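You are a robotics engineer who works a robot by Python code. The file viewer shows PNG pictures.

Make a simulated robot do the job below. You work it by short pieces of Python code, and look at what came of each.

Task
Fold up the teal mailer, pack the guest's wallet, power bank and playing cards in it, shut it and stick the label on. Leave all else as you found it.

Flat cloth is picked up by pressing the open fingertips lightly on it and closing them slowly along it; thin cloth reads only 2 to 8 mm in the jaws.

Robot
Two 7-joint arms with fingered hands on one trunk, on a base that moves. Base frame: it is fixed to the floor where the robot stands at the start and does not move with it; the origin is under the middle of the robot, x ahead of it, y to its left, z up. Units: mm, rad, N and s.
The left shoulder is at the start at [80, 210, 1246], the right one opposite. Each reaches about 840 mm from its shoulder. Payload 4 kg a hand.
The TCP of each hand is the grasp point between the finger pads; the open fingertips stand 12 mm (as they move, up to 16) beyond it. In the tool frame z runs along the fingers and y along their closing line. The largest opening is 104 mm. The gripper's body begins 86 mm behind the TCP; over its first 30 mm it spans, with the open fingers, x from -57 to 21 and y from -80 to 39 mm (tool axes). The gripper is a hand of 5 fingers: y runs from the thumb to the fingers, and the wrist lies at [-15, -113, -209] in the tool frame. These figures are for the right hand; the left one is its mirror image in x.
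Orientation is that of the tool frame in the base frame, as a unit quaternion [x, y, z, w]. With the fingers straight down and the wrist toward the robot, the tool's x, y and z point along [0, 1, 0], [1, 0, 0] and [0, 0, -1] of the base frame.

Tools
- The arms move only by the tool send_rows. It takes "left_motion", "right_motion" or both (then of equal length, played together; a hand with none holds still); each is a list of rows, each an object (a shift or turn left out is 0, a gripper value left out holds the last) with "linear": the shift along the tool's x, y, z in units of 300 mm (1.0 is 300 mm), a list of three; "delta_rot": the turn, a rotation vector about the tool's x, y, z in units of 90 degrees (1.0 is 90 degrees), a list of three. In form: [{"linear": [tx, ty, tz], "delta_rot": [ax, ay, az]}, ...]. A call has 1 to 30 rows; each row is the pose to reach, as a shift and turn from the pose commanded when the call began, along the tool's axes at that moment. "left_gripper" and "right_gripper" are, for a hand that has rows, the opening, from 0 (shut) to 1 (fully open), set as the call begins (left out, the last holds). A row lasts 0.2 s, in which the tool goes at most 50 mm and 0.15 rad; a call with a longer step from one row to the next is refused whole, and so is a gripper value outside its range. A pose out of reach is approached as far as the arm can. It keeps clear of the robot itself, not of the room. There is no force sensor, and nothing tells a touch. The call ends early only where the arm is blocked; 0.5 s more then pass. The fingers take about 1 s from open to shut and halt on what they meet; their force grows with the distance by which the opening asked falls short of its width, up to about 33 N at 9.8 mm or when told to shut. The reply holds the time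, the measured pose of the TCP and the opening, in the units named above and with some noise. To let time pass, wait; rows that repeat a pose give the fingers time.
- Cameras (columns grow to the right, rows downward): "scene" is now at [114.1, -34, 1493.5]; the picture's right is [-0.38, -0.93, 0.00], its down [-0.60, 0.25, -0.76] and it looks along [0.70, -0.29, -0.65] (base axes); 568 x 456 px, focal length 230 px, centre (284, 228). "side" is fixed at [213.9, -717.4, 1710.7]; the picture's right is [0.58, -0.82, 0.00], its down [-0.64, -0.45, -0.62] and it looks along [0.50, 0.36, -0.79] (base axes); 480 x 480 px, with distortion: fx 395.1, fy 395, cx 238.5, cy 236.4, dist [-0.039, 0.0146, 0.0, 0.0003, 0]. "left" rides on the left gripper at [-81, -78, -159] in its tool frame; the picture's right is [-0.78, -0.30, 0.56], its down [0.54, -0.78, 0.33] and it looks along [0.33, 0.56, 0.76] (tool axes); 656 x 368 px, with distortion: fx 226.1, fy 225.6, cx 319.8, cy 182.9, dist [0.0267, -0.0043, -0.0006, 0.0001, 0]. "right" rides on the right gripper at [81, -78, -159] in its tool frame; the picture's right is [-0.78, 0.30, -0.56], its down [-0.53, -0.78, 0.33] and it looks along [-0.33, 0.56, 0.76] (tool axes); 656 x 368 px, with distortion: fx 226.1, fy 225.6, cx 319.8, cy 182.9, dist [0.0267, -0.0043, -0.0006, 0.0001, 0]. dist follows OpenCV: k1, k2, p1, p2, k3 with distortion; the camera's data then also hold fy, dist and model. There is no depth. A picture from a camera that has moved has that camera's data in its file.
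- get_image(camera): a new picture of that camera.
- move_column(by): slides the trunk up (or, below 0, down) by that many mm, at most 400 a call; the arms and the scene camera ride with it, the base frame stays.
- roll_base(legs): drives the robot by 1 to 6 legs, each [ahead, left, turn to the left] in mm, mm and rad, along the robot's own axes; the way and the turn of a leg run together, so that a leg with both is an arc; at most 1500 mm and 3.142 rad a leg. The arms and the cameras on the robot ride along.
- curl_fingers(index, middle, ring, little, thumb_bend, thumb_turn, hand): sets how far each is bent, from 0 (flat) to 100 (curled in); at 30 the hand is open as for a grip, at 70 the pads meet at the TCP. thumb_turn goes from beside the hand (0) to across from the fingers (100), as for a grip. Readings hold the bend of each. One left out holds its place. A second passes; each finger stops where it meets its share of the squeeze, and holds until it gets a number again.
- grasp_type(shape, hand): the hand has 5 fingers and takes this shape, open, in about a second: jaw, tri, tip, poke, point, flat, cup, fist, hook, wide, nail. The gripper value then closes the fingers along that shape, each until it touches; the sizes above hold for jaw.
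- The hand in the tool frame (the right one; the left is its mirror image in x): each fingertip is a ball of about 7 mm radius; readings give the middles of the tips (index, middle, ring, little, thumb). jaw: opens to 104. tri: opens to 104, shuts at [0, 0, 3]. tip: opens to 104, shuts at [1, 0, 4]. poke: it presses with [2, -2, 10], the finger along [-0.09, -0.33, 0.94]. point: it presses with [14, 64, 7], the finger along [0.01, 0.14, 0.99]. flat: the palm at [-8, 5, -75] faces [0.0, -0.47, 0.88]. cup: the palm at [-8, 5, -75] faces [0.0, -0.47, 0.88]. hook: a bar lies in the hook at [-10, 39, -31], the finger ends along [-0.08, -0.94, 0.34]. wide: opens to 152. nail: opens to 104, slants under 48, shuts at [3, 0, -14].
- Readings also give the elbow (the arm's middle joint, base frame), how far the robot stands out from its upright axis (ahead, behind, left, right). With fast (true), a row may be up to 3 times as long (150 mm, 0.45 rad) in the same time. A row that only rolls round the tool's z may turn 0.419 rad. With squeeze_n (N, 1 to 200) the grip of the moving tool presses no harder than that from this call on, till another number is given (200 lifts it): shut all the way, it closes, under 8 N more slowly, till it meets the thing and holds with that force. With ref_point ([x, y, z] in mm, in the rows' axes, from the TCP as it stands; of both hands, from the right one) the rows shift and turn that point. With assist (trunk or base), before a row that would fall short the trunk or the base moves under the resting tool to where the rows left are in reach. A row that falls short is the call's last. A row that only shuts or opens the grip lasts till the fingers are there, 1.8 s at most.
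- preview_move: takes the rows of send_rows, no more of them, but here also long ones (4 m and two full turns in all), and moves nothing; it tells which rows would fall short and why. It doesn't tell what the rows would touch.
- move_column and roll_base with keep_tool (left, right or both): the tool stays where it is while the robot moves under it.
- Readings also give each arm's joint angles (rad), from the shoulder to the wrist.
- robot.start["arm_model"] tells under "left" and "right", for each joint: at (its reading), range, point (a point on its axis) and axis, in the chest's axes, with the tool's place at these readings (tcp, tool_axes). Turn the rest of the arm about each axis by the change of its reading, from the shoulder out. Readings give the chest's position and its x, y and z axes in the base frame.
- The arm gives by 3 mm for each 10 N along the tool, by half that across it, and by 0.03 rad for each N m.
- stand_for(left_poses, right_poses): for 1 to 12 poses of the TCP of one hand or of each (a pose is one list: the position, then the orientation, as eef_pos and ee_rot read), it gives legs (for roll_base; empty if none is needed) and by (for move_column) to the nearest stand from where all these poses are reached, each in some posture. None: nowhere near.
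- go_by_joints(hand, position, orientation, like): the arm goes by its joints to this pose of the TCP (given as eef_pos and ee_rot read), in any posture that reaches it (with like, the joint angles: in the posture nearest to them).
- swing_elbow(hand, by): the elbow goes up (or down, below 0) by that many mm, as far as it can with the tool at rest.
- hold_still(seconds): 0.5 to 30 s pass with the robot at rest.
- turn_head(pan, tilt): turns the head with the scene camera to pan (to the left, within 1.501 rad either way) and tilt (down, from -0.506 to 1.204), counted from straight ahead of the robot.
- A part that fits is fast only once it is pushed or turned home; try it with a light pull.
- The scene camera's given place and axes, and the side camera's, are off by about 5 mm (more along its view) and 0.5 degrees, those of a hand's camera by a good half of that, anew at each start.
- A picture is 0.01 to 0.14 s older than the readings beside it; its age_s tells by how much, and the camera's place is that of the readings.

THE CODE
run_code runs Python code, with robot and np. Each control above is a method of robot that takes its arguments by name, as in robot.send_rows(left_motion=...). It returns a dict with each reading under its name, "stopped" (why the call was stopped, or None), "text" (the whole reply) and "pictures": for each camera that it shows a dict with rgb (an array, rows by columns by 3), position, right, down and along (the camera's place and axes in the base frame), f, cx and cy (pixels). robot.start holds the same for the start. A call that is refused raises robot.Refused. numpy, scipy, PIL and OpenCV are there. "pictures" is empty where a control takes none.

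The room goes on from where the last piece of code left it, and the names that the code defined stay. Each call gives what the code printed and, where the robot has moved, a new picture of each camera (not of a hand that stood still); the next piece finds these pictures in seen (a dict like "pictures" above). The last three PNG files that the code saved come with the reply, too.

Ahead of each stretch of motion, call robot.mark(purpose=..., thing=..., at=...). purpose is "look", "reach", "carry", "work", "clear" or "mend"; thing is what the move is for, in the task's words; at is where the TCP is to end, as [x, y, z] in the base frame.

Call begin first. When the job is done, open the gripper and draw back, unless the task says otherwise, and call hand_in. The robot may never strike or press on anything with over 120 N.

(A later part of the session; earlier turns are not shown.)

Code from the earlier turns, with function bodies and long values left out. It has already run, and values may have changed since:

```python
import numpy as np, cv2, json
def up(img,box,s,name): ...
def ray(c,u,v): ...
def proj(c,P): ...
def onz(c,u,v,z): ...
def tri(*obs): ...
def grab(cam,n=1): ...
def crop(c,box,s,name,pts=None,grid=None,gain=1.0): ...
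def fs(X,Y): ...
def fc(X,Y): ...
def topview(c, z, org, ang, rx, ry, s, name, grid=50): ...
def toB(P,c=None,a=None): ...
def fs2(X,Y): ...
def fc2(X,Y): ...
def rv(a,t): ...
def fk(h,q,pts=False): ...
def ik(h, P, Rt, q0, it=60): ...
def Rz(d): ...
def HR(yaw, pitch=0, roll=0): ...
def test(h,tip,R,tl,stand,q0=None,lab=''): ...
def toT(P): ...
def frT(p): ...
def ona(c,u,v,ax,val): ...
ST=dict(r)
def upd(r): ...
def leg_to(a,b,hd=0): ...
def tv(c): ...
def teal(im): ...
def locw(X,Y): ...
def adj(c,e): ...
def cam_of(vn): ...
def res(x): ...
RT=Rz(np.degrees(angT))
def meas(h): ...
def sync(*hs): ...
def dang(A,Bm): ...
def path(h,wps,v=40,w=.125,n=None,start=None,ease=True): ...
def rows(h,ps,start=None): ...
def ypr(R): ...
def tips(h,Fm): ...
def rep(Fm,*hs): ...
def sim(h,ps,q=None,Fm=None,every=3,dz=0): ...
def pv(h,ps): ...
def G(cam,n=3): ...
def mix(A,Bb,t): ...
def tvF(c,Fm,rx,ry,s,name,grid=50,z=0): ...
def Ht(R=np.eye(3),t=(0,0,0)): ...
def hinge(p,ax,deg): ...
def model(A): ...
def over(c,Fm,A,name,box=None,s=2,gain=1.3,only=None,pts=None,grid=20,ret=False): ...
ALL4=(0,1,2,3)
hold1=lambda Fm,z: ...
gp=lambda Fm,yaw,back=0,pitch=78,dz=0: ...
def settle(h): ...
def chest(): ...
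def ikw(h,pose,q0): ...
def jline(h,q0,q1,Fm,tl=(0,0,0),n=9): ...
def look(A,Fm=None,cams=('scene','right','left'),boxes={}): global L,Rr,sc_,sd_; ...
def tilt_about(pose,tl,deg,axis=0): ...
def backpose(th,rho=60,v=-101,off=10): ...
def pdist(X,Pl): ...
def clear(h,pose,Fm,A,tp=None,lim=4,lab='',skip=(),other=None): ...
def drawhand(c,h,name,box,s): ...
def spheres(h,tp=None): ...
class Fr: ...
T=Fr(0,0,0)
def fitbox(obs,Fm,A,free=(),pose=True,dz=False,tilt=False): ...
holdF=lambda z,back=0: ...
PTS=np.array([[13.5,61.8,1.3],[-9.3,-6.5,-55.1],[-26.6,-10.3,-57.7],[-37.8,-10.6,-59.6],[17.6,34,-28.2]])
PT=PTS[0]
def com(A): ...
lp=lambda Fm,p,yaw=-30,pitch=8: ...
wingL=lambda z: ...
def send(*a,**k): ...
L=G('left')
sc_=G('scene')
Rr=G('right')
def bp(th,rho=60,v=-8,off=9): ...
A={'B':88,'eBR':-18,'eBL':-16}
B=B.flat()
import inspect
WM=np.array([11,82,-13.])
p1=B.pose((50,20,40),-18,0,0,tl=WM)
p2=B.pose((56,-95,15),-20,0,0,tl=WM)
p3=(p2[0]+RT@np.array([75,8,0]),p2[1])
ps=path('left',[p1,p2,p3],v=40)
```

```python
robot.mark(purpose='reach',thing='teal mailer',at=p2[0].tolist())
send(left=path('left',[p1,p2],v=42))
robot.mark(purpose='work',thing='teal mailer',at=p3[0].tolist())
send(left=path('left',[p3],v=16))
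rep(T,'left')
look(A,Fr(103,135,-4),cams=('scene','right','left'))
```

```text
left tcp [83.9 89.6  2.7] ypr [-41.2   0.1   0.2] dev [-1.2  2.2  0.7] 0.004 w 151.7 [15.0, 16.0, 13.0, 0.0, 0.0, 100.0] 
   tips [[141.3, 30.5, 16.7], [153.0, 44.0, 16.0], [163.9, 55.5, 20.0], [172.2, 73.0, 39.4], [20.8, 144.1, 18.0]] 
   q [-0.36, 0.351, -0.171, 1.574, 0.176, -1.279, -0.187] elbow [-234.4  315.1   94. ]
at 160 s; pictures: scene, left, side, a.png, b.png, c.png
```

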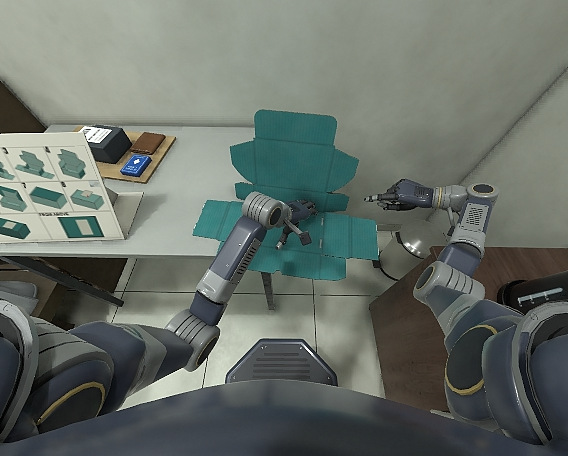

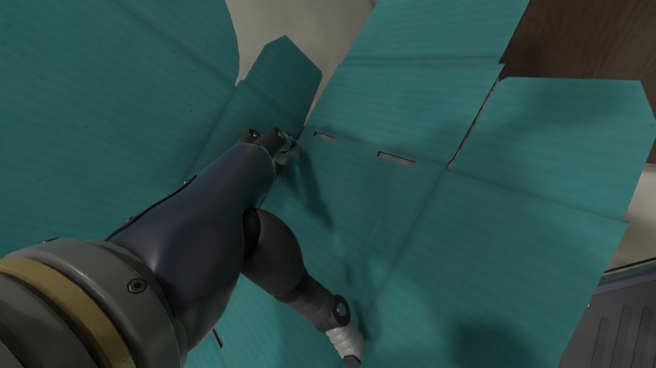

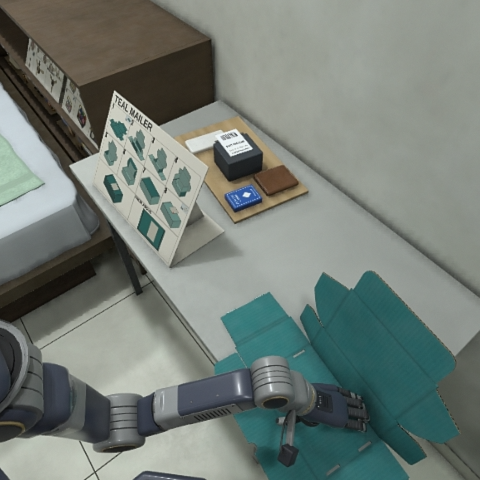

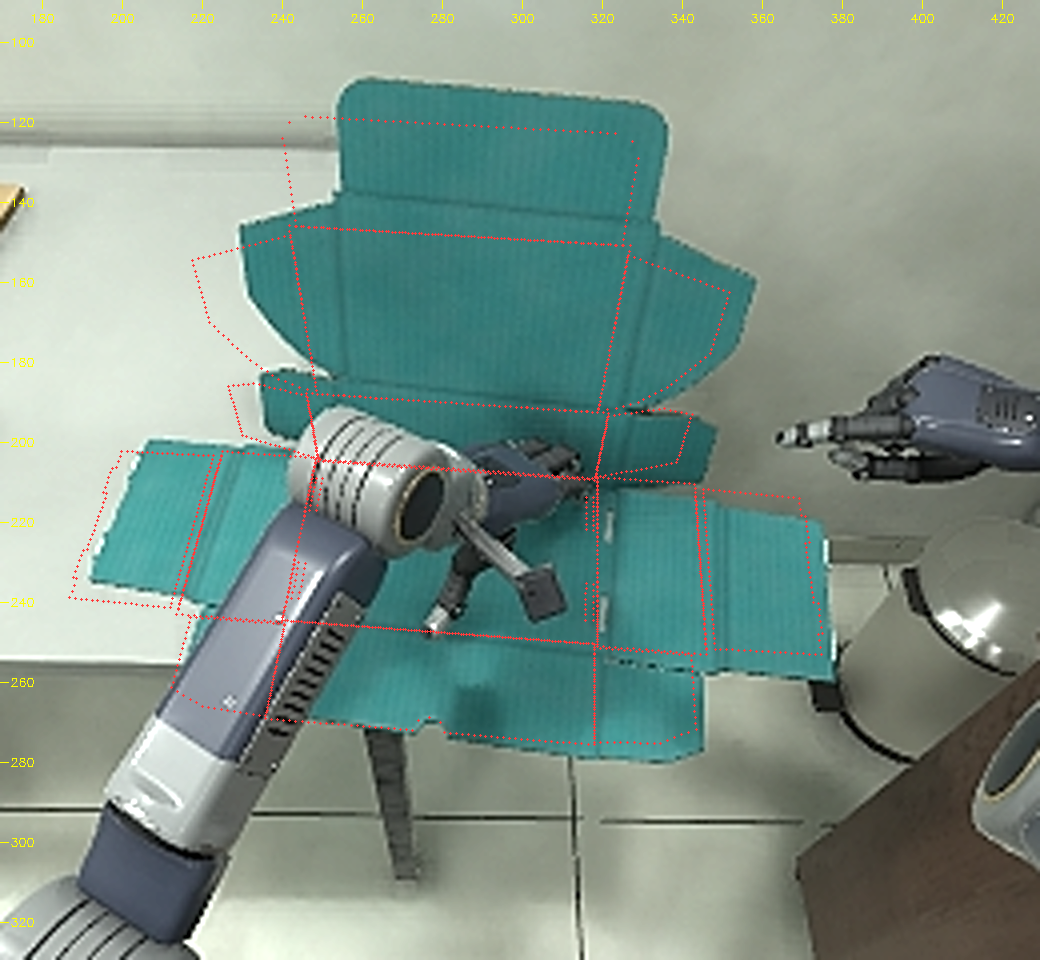

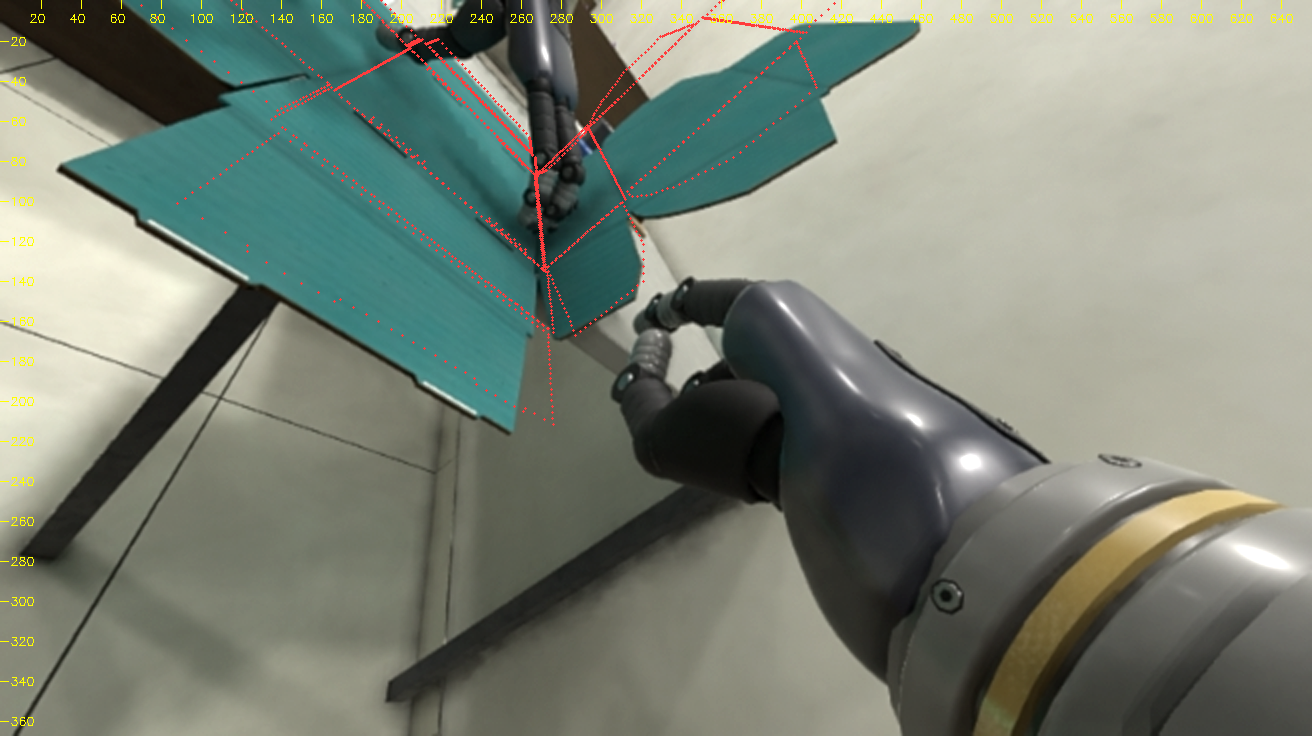

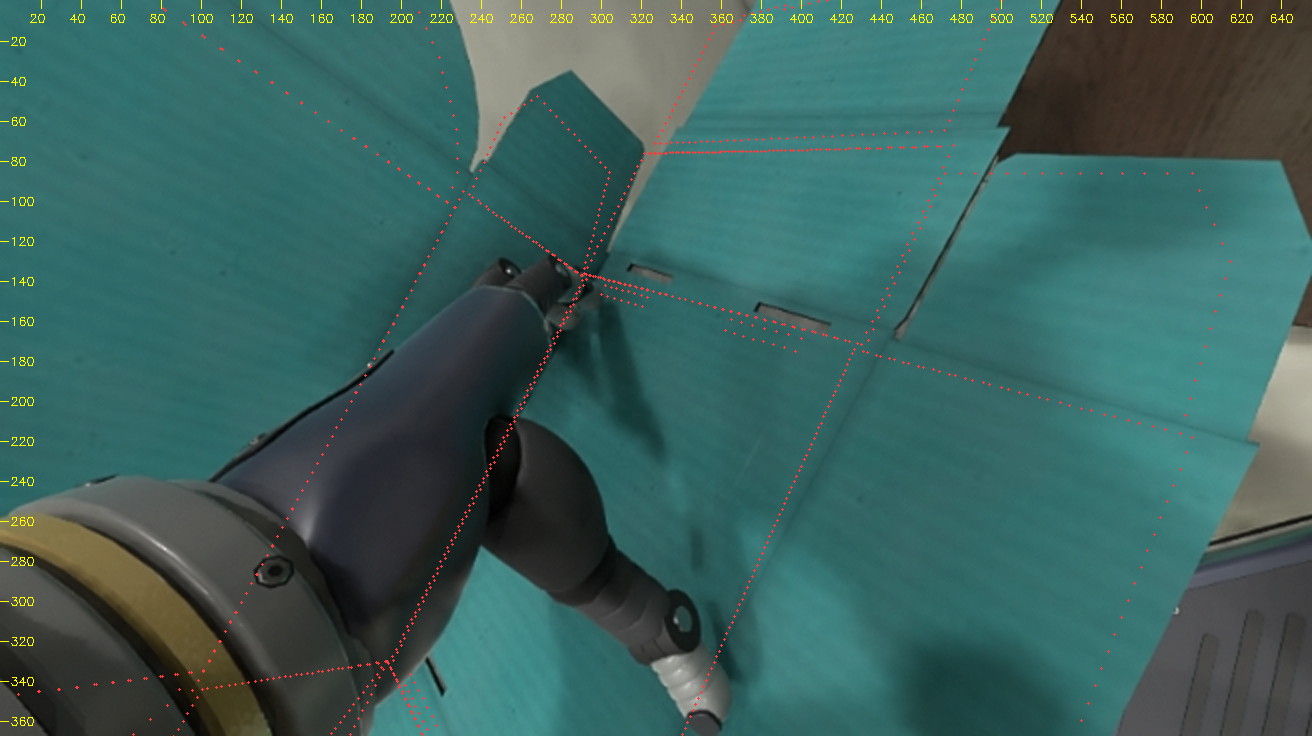

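```python
obs=[(L,(396,157),'slotR-1',ALL4),(L,(324.5,135),'slotR1',ALL4),(L,(628,221),'F',1),(Rr,(30,82),'iR',1),(Rr,(255,215),'iR',10),
(sc_,(192.3,235),'iL',1),(sc_,(206.5,199.5),'iL',10),(sc_,(358.3,159.5),'fR',5),(sc_,(229.3,146),'fL',5),(Rr,(417,70),'fR',5),(L,(285,35),'eBR',2),(L,(322,75),'eBR',1)]
B,A=fitbox(obs,Fr(100,125,-4),A,free=['B','eBR'])
over(sc_,B,A,'a.png',box=(170,90,430,330),s=4);over(Rr,B,A,'b.png');over(L,B,A,'c.png')
print(tips('left',B))
```

```text
Fr(99.8,122.9,-7.4,z-0.0,rx0.1,ry0.0) {'B': 77.4, 'eBR': -14.9} res [-0.7, 1.5, -1.0, 1.6, 0.6, -1.1, -0.2, -3.4, 5.1, 0.8, -1.1, 0.1, -0.5, -0.1, -0.2, -1.1, -0.5, -0.5, 4.5, -1.1, -1.5, -0.4, 0.5, -1.1]
[[ 53.  -86.3  16.8]
 [ 62.9 -71.4  16.1]
 [ 72.2 -58.6  20.1]
 [ 78.2 -40.1  39.4]
 [-81.1  10.9  18. ]]
at 160 s; pictures: a.png, b.png, c.png
```

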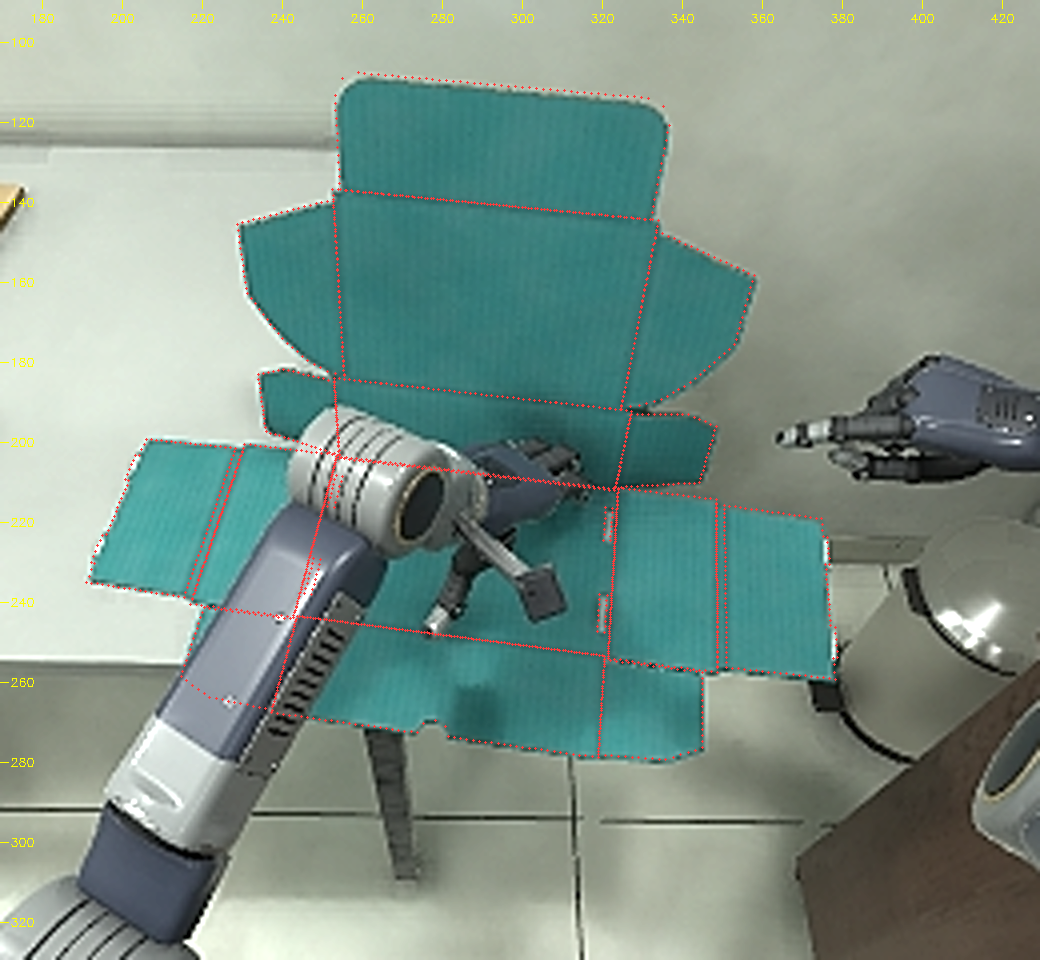

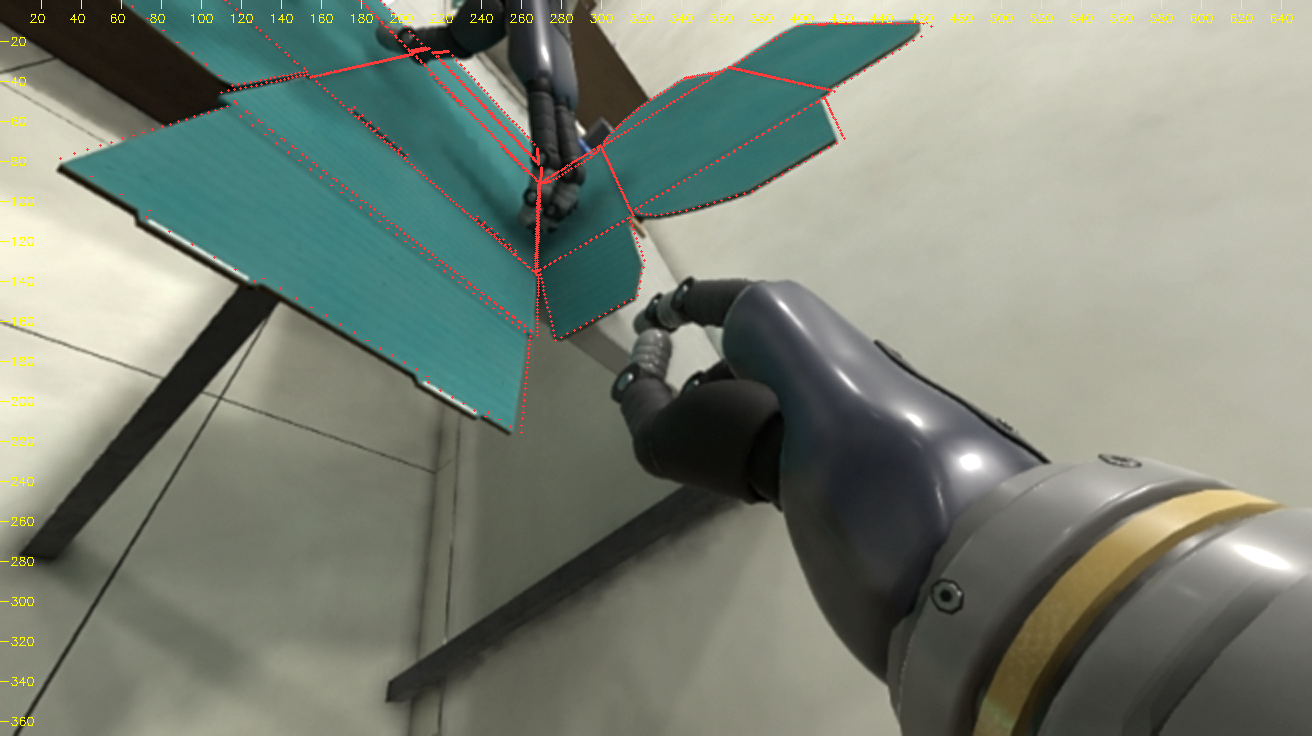

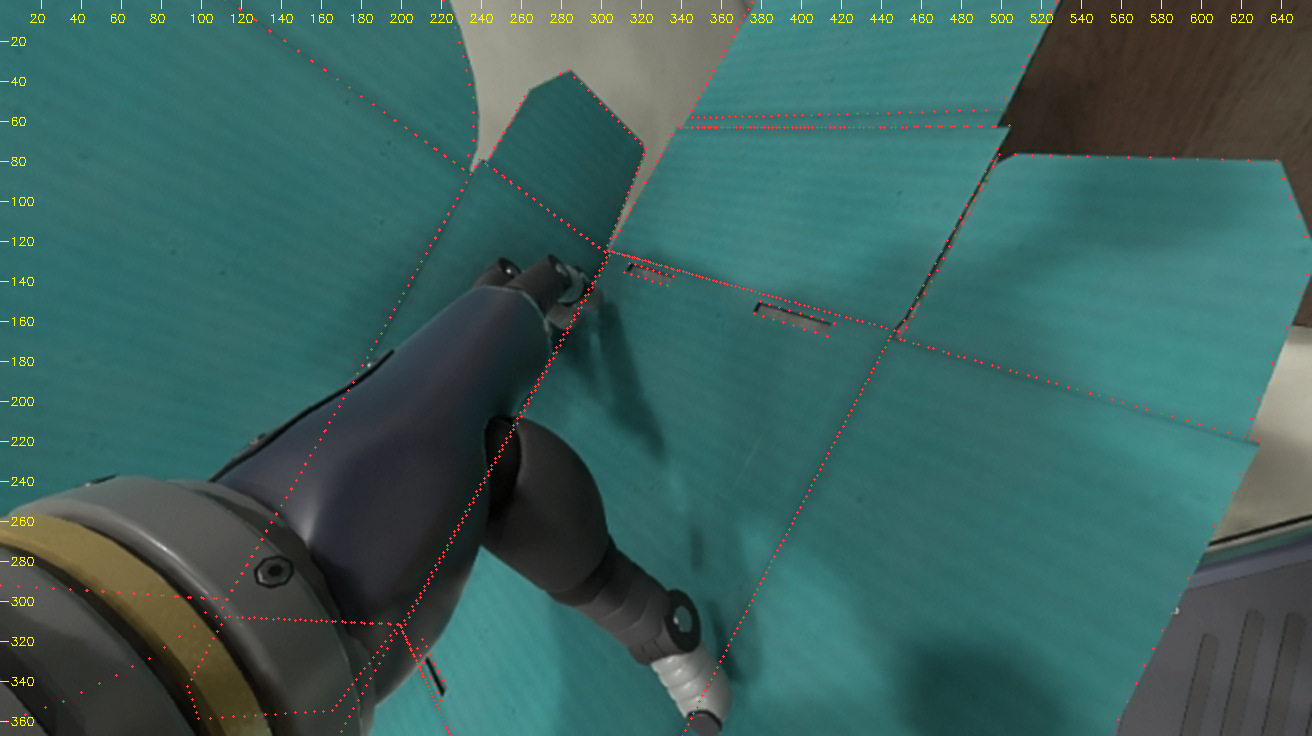

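```python
A['B']=87
WT=np.array(ST['left_fingertips']);print(WT)
for roll in(0,4,-4):
    hold=B.pose((13,78,-5),-88,1.1,roll)
    print(roll,B.l(hold[0]+WT@hold[1].T).round(1).tolist(),'wrist',B.l(hold[0]+hold[1]@np.array([15,-113,-209.])).round())
    for F_ in(100,125,145): clear('left',hold,B,{**A,'F':F_},lim=14,lab='F%d'%F_,skip=('base','oL'))
hold=B.pose((13,78,-5),-88,1.1,0)
w1=B.pose((-12,10,14),-52,0.5,0);w2=B.pose((10,72,14),-85,1,0)
ps=path('left',[w1,w2,hold],v=35)
sim('left',ps,every=2)
for i,p in enumerate(ps): clear('left',p,B,A,lim=5,lab=str(i))
print(PT,PTS,ST['right_fingertips'])
```

```text
[[ -6.5  82.1 -13.9]
 [ 11.3  82.  -13.2]
 [ 27.2  82.6 -17.1]
 [ 45.9  77.3 -36.4]
 [ -0.5 -83.4 -15.4]]
0 [[9.4, -4.0, 10.5], [27.1, -3.3, 9.8], [43.1, -3.3, 13.7], [61.5, 3.1, 32.9], [9.6, 161.6, 8.8]] wrist [ 24. 195. 202.]
F100 {'litP:B': 8, 'litD:B': 7, 'palm:B': 9, 'litP:lid': 11, 'palm:lid': 9, 'wrist:fL': 12, 'idxD:table': 5, 'midD:table': 5, 'ringD:table': 9, 'thD:table': 3}
F125 {'litP:B': 8, 'litD:B': 7, 'palm:B': 9, 'litP:lid': 11, 'palm:lid': 9, 'wrist:fL': 12, 'idxD:table': 5, 'midD:table': 5, 'ringD:table': 9, 'thD:table': 3}
F145 {'idxP:F': 9, 'idxD:F': 9, 'litP:B': 8, 'litD:B': 7, 'palm:B': 9, 'litP:lid': 11, 'palm:lid': 9, 'thM:eFL': 9, 'thD:eFL': 11, 'wrist:fL': 12, 'idxD:table': 5, 'midD:table': 5, 'ringD:table': 9, 'thD:table': 3}
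4 [[8.3, -4.0, 10.0], [26.1, -3.3, 10.5], [41.7, -3.3, 15.5], [58.8, 3.0, 36.0], [8.6, 161.6, 8.7]] wrist [  9. 195. 202.]
F100 {'litP:B': 12, 'litD:B': 10, 'idxD:table': 5, 'midD:table': 6, 'ringD:table': 11, 'thD:table': 3}
F125 {'litP:B': 12, 'litD:B': 10, 'idxD:table': 5, 'midD:table': 6, 'ringD:table': 11, 'thD:table': 3}
F145 {'idxP:F': 5, 'idxD:F': 6, 'thM:F': 12, 'litP:B': 12, 'litD:B': 10, 'thM:eFL': 5, 'thD:eFL': 7, 'idxD:table': 5, 'midD:table': 6, 'ringD:table': 11, 'thD:table': 3}
-4 [[10.5, -4.0, 10.9], [28.1, -3.3, 8.9], [44.3, -3.2, 11.7], [64.1, 3.1, 29.6], [10.5, 161.6, 8.8]] wrist [ 38. 196. 200.]
F100 {'litP:B': 4, 'litD:B': 4, 'palm:B': 3, 'litP:lid': 6, 'palm:lid': 5, 'palm:fL': 8, 'flange:fL': 10, 'wrist:fL': -2, 'idxD:table': 6, 'midD:table': 4, 'ringD:table': 7, 'thD:table': 3}
F125 {'litP:B': 4, 'litD:B': 4, 'palm:B': 3, 'litP:lid': 6, 'palm:lid': 5, 'palm:fL': 8, 'flange:fL': 10, 'wrist:fL': -2, 'idxD:table': 6, 'midD:table': 4, 'ringD:table': 7, 'thD:table': 3}
F145 {'idxP:F': 12, 'idxD:F': 13, 'litP:B': 4, 'litD:B': 4, 'palm:B': 3, 'litP:lid': 6, 'palm:lid': 5, 'thM:eFL': 13, 'palm:fL': 8, 'flange:fL': 10, 'wrist:fL': -2, 'idxD:table': 6, 'midD:table': 4, 'ringD:table': 7, 'thD:table': 3}
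0 err 0 0.00 [-0.32, 0.36, -0.16, 1.57, 0.25, -1.3, -0.3] el [-228.  317.   93.] wr [ 15. 190. 215.]
2 err 0 0.00 [-0.19, 0.39, -0.12, 1.55, 0.46, -1.42, -0.66] el [-217.  325.   96.] wr [ 42. 240. 222.]
4 err 0 0.00 [-0.1, 0.48, -0.11, 1.43, 0.62, -1.55, -0.98] el [-192.  332.  105.] wr [ 79. 276. 222.]
6 err 0 0.00 [-0.03, 0.6, -0.11, 1.25, 0.72, -1.67, -1.25] el [-160.  340.  122.] wr [121. 301. 222.]
8 err 0 0.00 [0.01, 0.67, -0.13, 1.07, 0.75, -1.7, -1.46] el [-142.  346.  133.] wr [149. 314. 202.]
0 {'ringD:B': -3, 'litD:B': -9}
1 {'ringD:B': 3, 'litD:B': -5}
2 {'litD:B': -2}
3 {'litD:B': 0}
4 {'litD:B': 1}
5 {'litD:B': 2}
6 {'litD:B': 4}
7 {}
8 {'idxD:base': 2, 'midD:base': 1, 'ringD:base': 5, 'thD:oL': -1}
[13.5 61.8  1.3] [[ 13.5  61.8   1.3]
 [ -9.3  -6.5 -55.1]
 [-26.6 -10.3 -57.7]
 [-37.8 -10.6 -59.6]
 [ 17.6  34.  -28.2]] [[14.5, 62.5, 0.1], [-9.5, -7.9, -57.1], [-25.3, -10.0, -62.3], [-37.7, -10.0, -66.9], [17.6, 30.9, -27.1]]
at 160 s; pictures: none, as the robot has not moved
```

```python
PT=np.array([14.2,62.3,.5])
def earpt(th,r,z,fb=1,s=-1,wall=90,off=9):
    # fb=+1 back, -1 front ; s=-1 right, +1 left
    t=np.radians(th);d=np.array([-fb*np.sin(t),s*np.cos(t)]);n=np.array([fb*np.cos(t),s*np.sin(t)])
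    H=np.array([fb*(76.5+z/np.tan(np.radians(wall))),s*115]);return np.r_[H+r*d+off*n,z]
def ebr(th,r=54,z=17):
    return B.pose(earpt(th,r,z,wall=88),np.interp(th,[-30,20,90,150],[88,84,68,56]),32,np.interp(th,[-30,60],[-6,0]),tl=PT)
pre=B.pose((122,-205,30),88,32,-8,tl=PT)
rep(B,'right')
ths=[-30,-10,10,30,50,70,90,110,125,140]
eps=[ebr(t,np.interp(t,[-30,20],[60,54])) for t in ths]
ps=path('right',[pre]+eps,v=25)
sim('right',ps,every=2)
hold=B.pose((13,78,-13),-88,1.1,0)
clear('right',pre,B,A,lim=10,lab='pre')
for t,p in zip(ths,eps): clear('right',p,B,{**A,'eBR':max(t,-15)},lim=10,lab=str(t),other=(hold,WT))
```

```text
right tcp [ 106.6 -292.    32. ] ypr [ 79.4  32.2 -10.3] dev [-0.4 -0.4  0.1] 0.003 w 96.1 [29.0, 100.0, 100.0, 100.0, 99.0, 87.0] 
   tips [[96.5, -236.2, 62.1], [101.2, -328.7, 77.2], [115.1, -335.9, 83.2], [126.0, -340.5, 89.3], [84.8, -276.0, 67.7]] 
   q [0.641, 0.799, 0.007, 0.681, 1.178, -1.773, -1.941] elbow [-144.9 -196.2  157. ]
0 err 0 0.00 [0.61, 0.88, -0.01, 0.51, 1.17, -1.74, -2.02] el [-128. -204.  175.] wr [ 118. -373.  140.]
2 err 8 0.02 [0.53, 1.09, -0.03, 0.06, 1.15, -1.66, -2.22] el [ -86. -208.  224.] wr [ 160. -347.  121.]
3 err 3 0.01 [0.49, 1.07, -0.02, 0.06, 1.15, -1.63, -2.2] el [ -83. -196.  219.] wr [ 166. -323.  109.]
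4 err 0 0.00 [0.47, 1.05, -0.02, 0.09, 1.16, -1.63, -2.17] el [ -85. -190.  213.] wr [ 167. -314.  103.]
6 err 0 0.00 [0.52, 0.71, -0.0, 0.68, 1.16, -1.73, -1.89] el [-152. -167.  139.] wr [ 109. -313.  103.]
8 err 0 0.00 [0.51, 0.43, 0.03, 1.09, 1.18, -1.68, -1.68] el [-215. -130.   99.] wr [  43. -283.  101.]
10 err 0 0.00 [0.43, 0.19, 0.04, 1.38, 1.2, -1.47, -1.54] el [-275.  -93.   82.] wr [  -6. -226.  101.]
12 err 0 0.00 [0.34, 0.09, 0.0, 1.48, 1.18, -1.24, -1.44] el [-301.  -82.   80.] wr [ -18. -180.  101.]
pre {}
-30 {'idxP:eBR': 7, 'idxD:eBR': 7}
-10 {'idxP:eBR': 0, 'idxD:eBR': -4}
10 {'idxP:eBR': 4, 'idxD:eBR': 1, 'idxD:oR': 9, 'thM:iR': 5, 'thD:iR': 7}
30 {'idxP:eBR': 9, 'idxD:eBR': 1, 'idxD:oR': 9, 'midP:iR': 6, 'midD:iR': 6, 'thM:iR': 5, 'thD:iR': 7}
50 {'idxD:eBR': 1, 'idxD:oR': 9, 'midP:iR': 5, 'midD:iR': 5, 'ringP:iR': 8, 'ringD:iR': 8, 'thM:iR': 4, 'thD:iR': 6}
70 {'idxD:eBR': 1, 'idxD:oR': 9, 'midP:oR': 8, 'midD:oR': 9, 'midP:sR': 5, 'midD:sR': 6, 'midP:iR': 5, 'midD:iR': 5, 'ringP:iR': 7, 'ringD:iR': 8, 'thM:iR': 4, 'thD:iR': 6}
90 {'idxD:base': 10, 'idxD:eBR': 1, 'idxD:oR': 9, 'midP:oR': 5, 'midD:oR': 5, 'ringP:oR': 8, 'ringD:oR': 8, 'thM:oR': 5, 'thD:oR': 7, 'midP:sR': 6, 'midD:sR': 7, 'ringP:sR': 7, 'ringD:sR': 8, 'thM:sR': 4, 'thD:sR': 6, 'midP:iR': 10, 'ringP:iR': 7, 'ringD:iR': 8, 'thM:iR': 4, 'thD:iR': 6}
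110 {'idxD:base': 9, 'idxD:eBR': 1, 'midP:oR': 5, 'midD:oR': 5, 'ringP:oR': 7, 'ringD:oR': 8, 'thM:oR': 4, 'thD:oR': 6}
125 {'idxD:base': 9, 'idxD:eBR': 2, 'midP:oR': 5, 'midD:oR': 5, 'ringP:oR': 7, 'ringD:oR': 8, 'thM:oR': 4, 'thD:oR': 6}
140 {'idxD:base': 9, 'idxD:eBR': 2, 'midP:oR': 5, 'midD:oR': 5, 'ringP:oR': 7, 'ringD:oR': 8, 'thM:oR': 4, 'thD:oR': 6}
at 160 s; pictures: none, as the robot has not moved
```

```python
def ebr(th,r=54,z=20):
    return B.pose(earpt(th,r,z,wall=88),np.interp(th,[-40,20,90,150],[77,78,68,56]),31,np.interp(th,[-30,60],[-6,0]),tl=PT)
pre=B.pose((121,-195,32),77,31,-8,tl=PT)
ths=[-32,-10,10,30,50,70,90,110,125,140]
eps=[ebr(t,np.interp(t,[-30,20],[61,54])) for t in ths]
ps=path('right',[pre]+eps,v=25)
sim('right',ps,every=2)
clear('right',pre,B,A,lim=10,lab='pre')
for t,p in zip(ths,eps): clear('right',p,B,{**A,'eBR':max(t,-15)},lim=7,lab=str(t),other=(hold,WT))
for i,p in enumerate(ps[:5]): clear('right',p,B,A,lim=8,lab='r%d'%i)
pv('right',ps)
```

```text
0 err 0 0.00 [0.61, 0.81, 0.0, 0.63, 1.17, -1.73, -1.95] el [-140. -195.  160.] wr [ 107. -366.  142.]
2 err 0 0.00 [0.53, 0.78, 0.0, 0.61, 1.17, -1.61, -1.92] el [-137. -177.  154.] wr [ 122. -327.  120.]
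4 err 0 0.00 [0.51, 0.69, 0.0, 0.73, 1.17, -1.63, -1.85] el [-154. -164.  137.] wr [ 108. -309.  111.]
6 err 0 0.00 [0.54, 0.51, 0.01, 0.99, 1.17, -1.68, -1.72] el [-196. -145.  110.] wr [  63. -298.  110.]
8 err 0 0.00 [0.49, 0.29, 0.02, 1.28, 1.18, -1.59, -1.58] el [-248. -110.   88.] wr [  14. -256.  109.]
10 err 0 0.00 [0.39, 0.12, -0.01, 1.48, 1.17, -1.33, -1.44] el [-294.  -85.   81.] wr [ -15. -193.  109.]
11 err 0 0.00 [0.36, 0.1, -0.02, 1.5, 1.16, -1.25, -1.4] el [-300.  -83.   80.] wr [ -17. -179.  109.]
pre {}
-32 {'idxP:eBR': 4, 'idxD:eBR': 4}
-10 {'idxP:eBR': -1, 'idxD:eBR': -6}
10 {'idxP:eBR': 2, 'idxD:eBR': -1}
30 {'idxD:eBR': 1}
50 {'idxD:eBR': 1}
70 {'idxD:eBR': 1}
90 {'idxD:eBR': 1}
110 {'idxD:eBR': 1}
125 {'idxD:eBR': 2}
140 {'idxD:eBR': 2}
r0 {}
r1 {}
r2 {}
r3 {'idxP:eBR': 4, 'idxD:eBR': 4}
r4 {'idxP:eBR': 0, 'idxD:eBR': -9}
every row is in reach
right fingertips at the last pose, as now bent (base frame): [[493.0, -805.0, 863.0], [434.0, -875.0, 876.0], [438.0, -891.0, 879.0], [443.0, -902.0, 883.0], [458.0, -825.0, 870.0]]
at 160 s; pictures: scene, side
```

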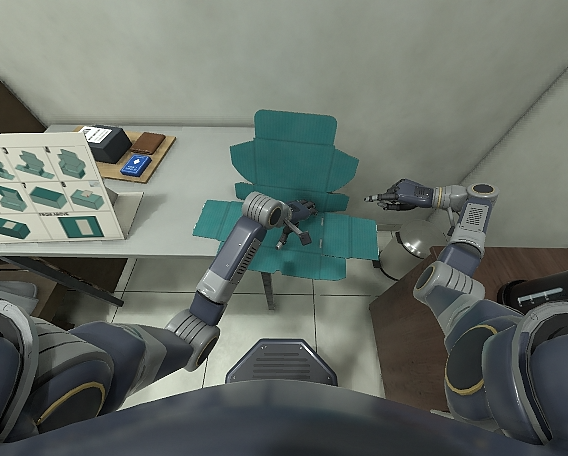

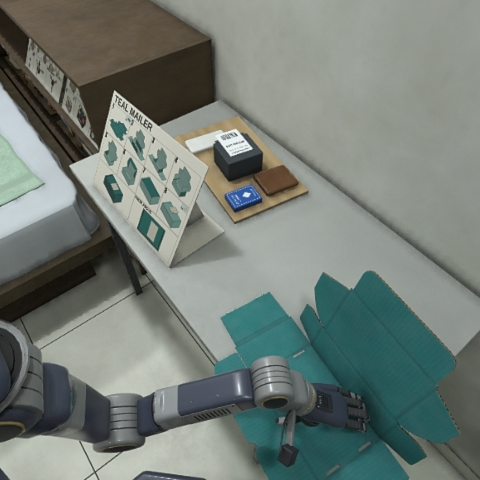

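```python
w1=B.pose((-17,10,14),-52,0.5,0);w2=B.pose((9,72,14),-85,1,0);h0=B.pose((13,78,0),-88,1.1,0);hold=B.pose((13,78,-12),-88,1.1,0)
lp=path('left',[w1,w2,h0],v=35)
lp+=path('left',[hold],v=5,start=h0,ease=False)
rp=path('right',[pre,eps[0]],n=len(lp))
robot.mark(purpose='reach',thing='teal mailer',at=hold[0].tolist())
send(left=lp,right=rp)
rep(B)
look(A,B,cams=('scene','right','left'))
```

```text
left tcp [12.3 79.3 -8.6] ypr [-88.1   0.9   0.4] dev [-0.7  1.3  3.4] 0.008 w 151.9 [15.0, 15.0, 13.0, 0.0, 0.0, 100.0] 
   tips [[8.4, -2.8, 6.6], [25.4, -3.7, 5.9], [42.1, -2.1, 10.0], [60.5, 4.1, 29.4], [9.3, 163.3, 4.8]] 
   q [0.009, 0.656, -0.134, 1.089, 0.75, -1.693, -1.466] elbow [-146.4  346.9  129.7]
right tcp [ 120.2 -220.5   -8. ] ypr [77.  31.  -6.3] dev [-2.  -2.3  2. ] 0.006 w 96.1 [29.0, 100.0, 100.0, 100.0, 99.0, 87.0] 
   tips [[114.7, -164.2, 22.3], [116.4, -256.7, 37.6], [130.4, -264.5, 42.7], [141.4, -269.5, 48.0], [101.7, -203.4, 28.9]] 
   q [0.487, 0.73, 0.012, 0.674, 1.175, -1.588, -1.88] elbow [-144.8 -164.7  142.9]
at 164 s; pictures: scene, right, left, side, a.png, b.png, c.png
```

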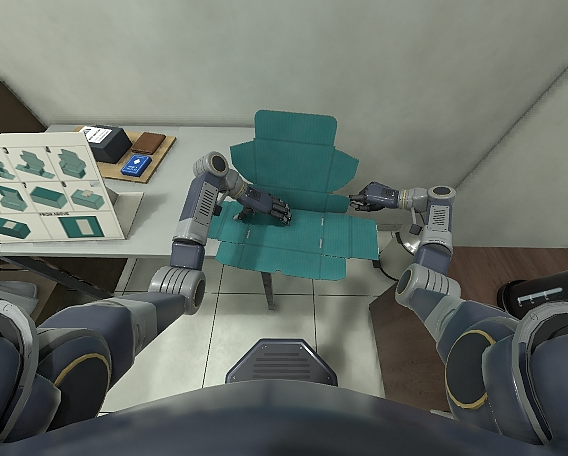

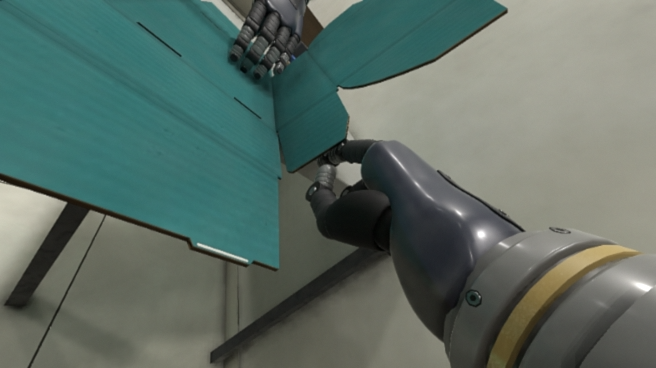

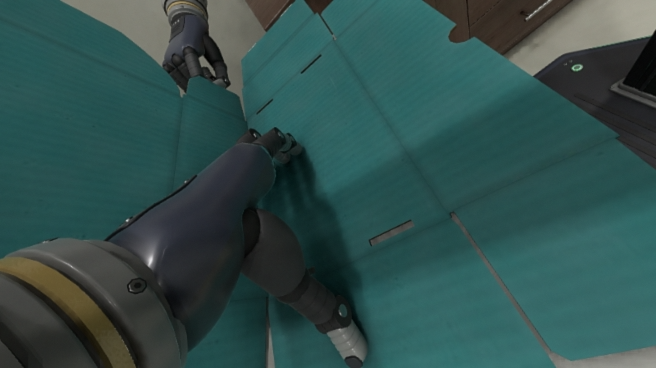

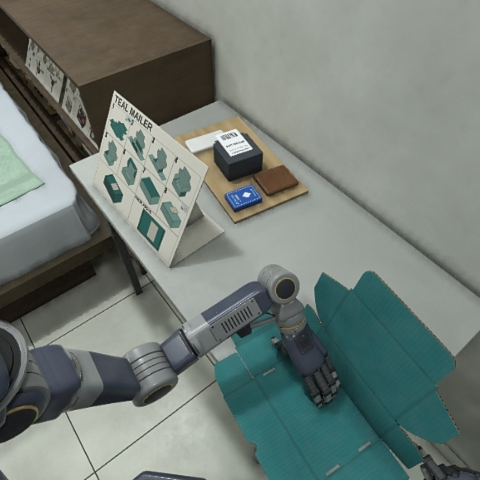

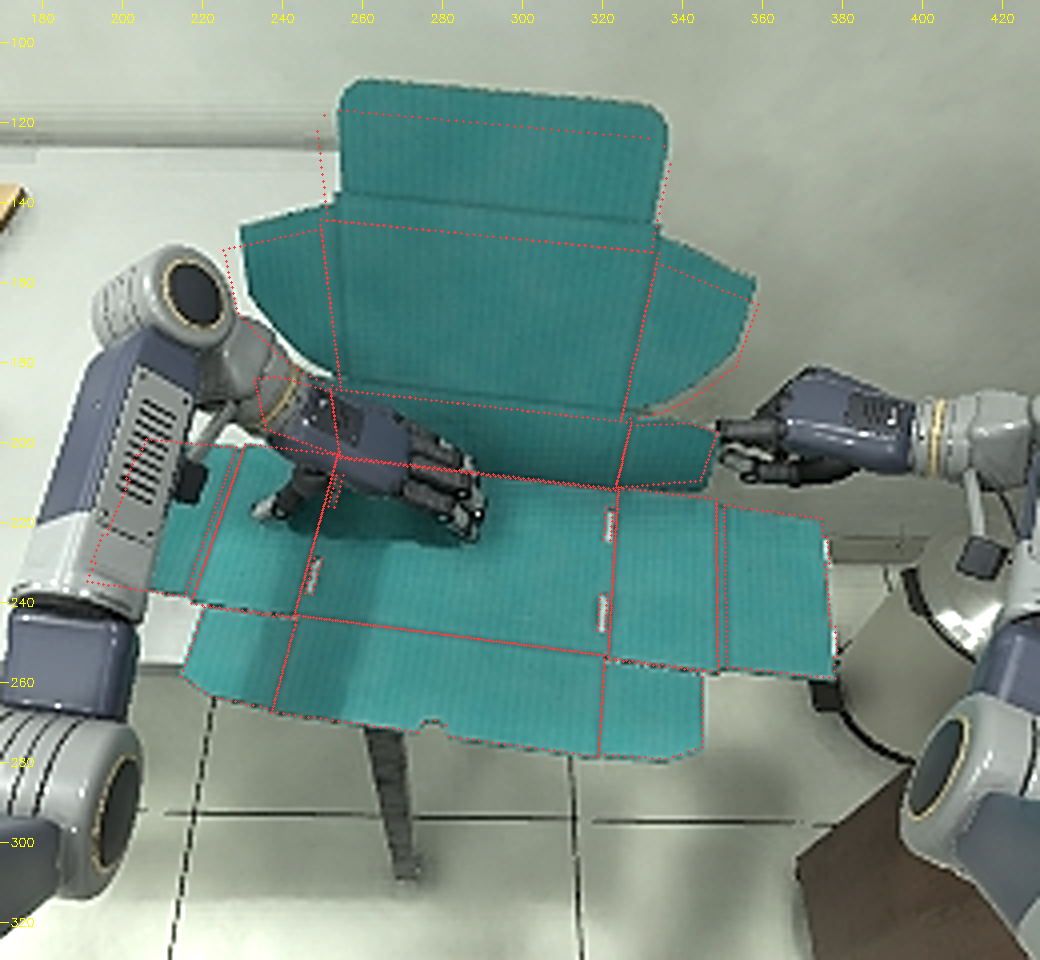

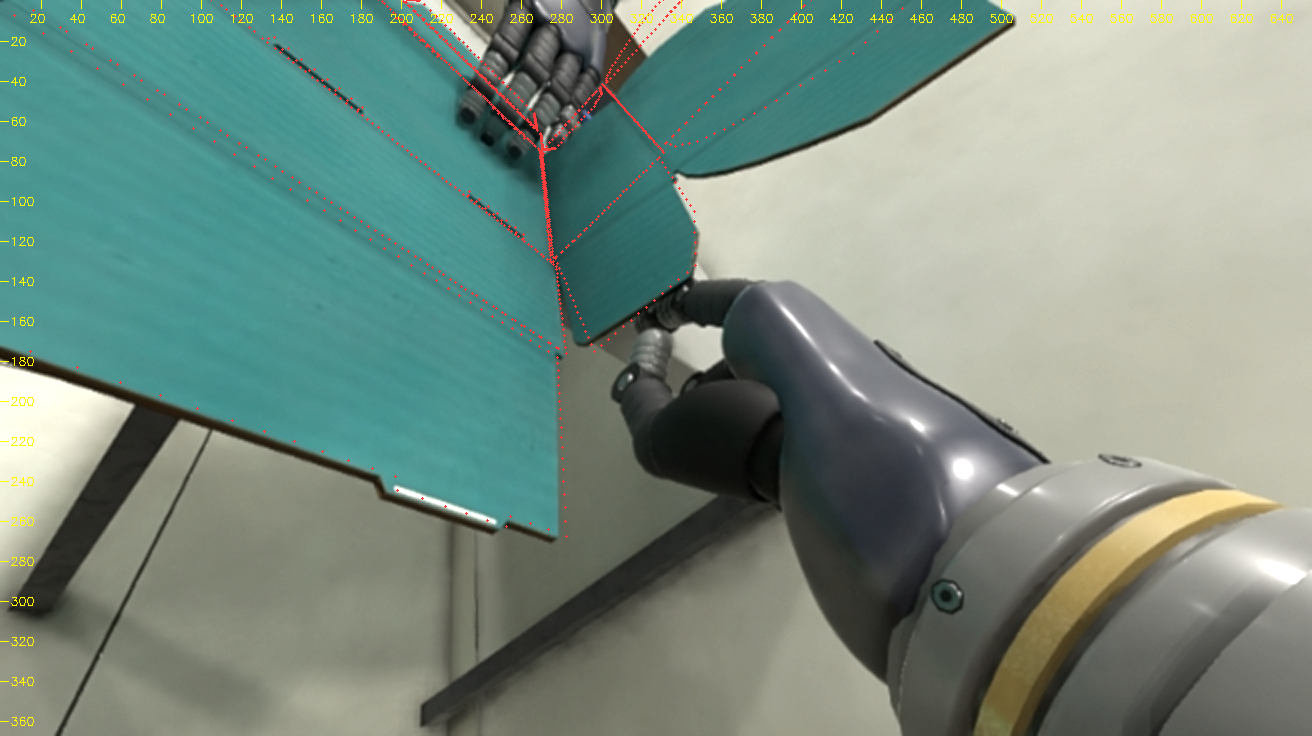

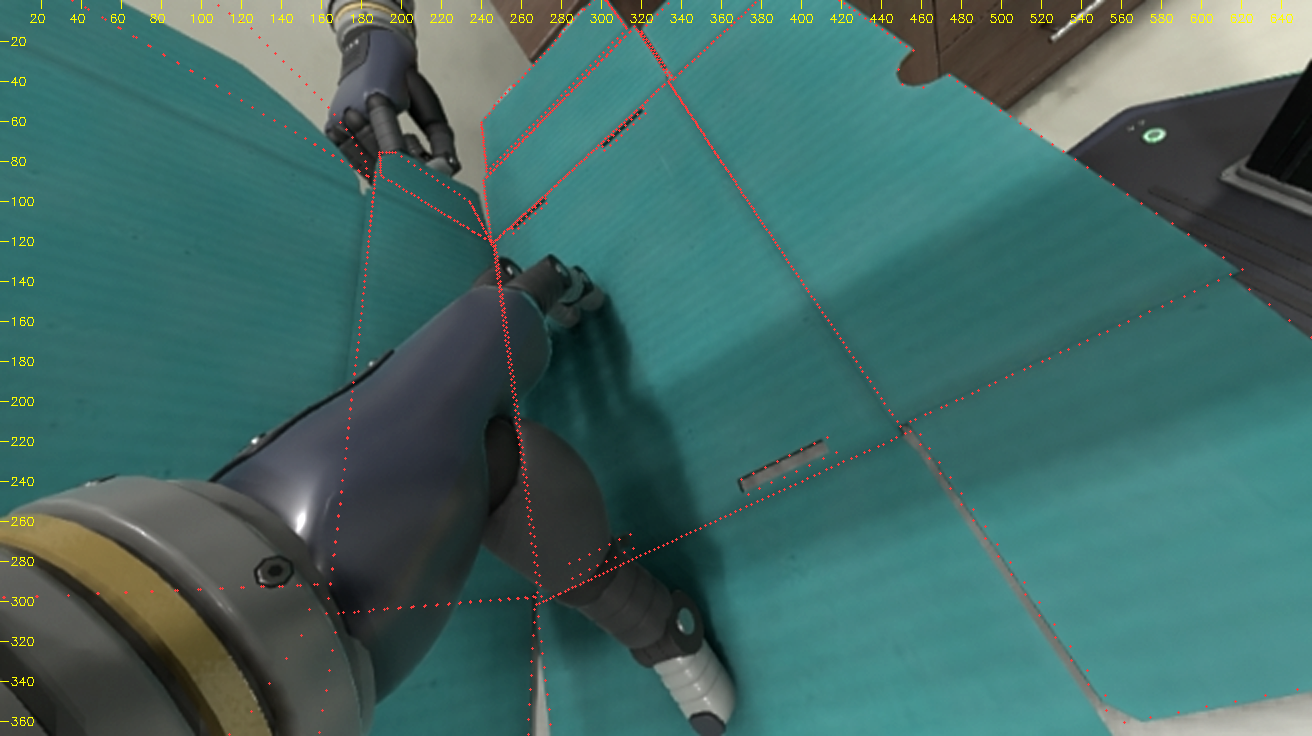

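```python
A['B']=78
robot.mark(purpose='work',thing='teal mailer',at=eps[-1][0].tolist())
send(right=path('right',eps[1:],v=17))
rep(B)
look({**A,'B':88,'eBR':140},B,cams=('scene','right','left'))
```

```text
left tcp [13.1 78.8 -7.4] ypr [-88.3   1.1   0.3] dev [0.1 0.8 4.6] 0.007 w 151.9 [15.0, 16.0, 13.0, 0.0, 0.0, 100.0] 
   tips [[9.0, -3.2, 8.0], [26.6, -2.9, 7.0], [42.7, -2.7, 11.4], [61.1, 3.5, 30.7], [10.5, 162.9, 5.8]] 
   q [0.007, 0.66, -0.134, 1.082, 0.752, -1.691, -1.47] elbow [-139.8  348.1  133.1]
right tcp [  17.6 -132.9  -12.2] ypr [58.3 31.  -0. ] dev [-1.6 -0.5 -0.6] 0.004 w 0.0 [28.0, 100.0, 100.0, 100.0, 99.0, 87.0] 
   tips [[34.3, -79.4, 21.6], [6.7, -168.6, 32.7], [17.7, -180.8, 36.1], [27.0, -189.3, 40.0], [9.3, -113.0, 26.9]] 
   q [0.354, 0.089, -0.01, 1.511, 1.157, -1.258, -1.408] elbow [-301.7  -82.3   78. ]
at 168 s; pictures: scene, right, side, a.png, b.png, c.png
```

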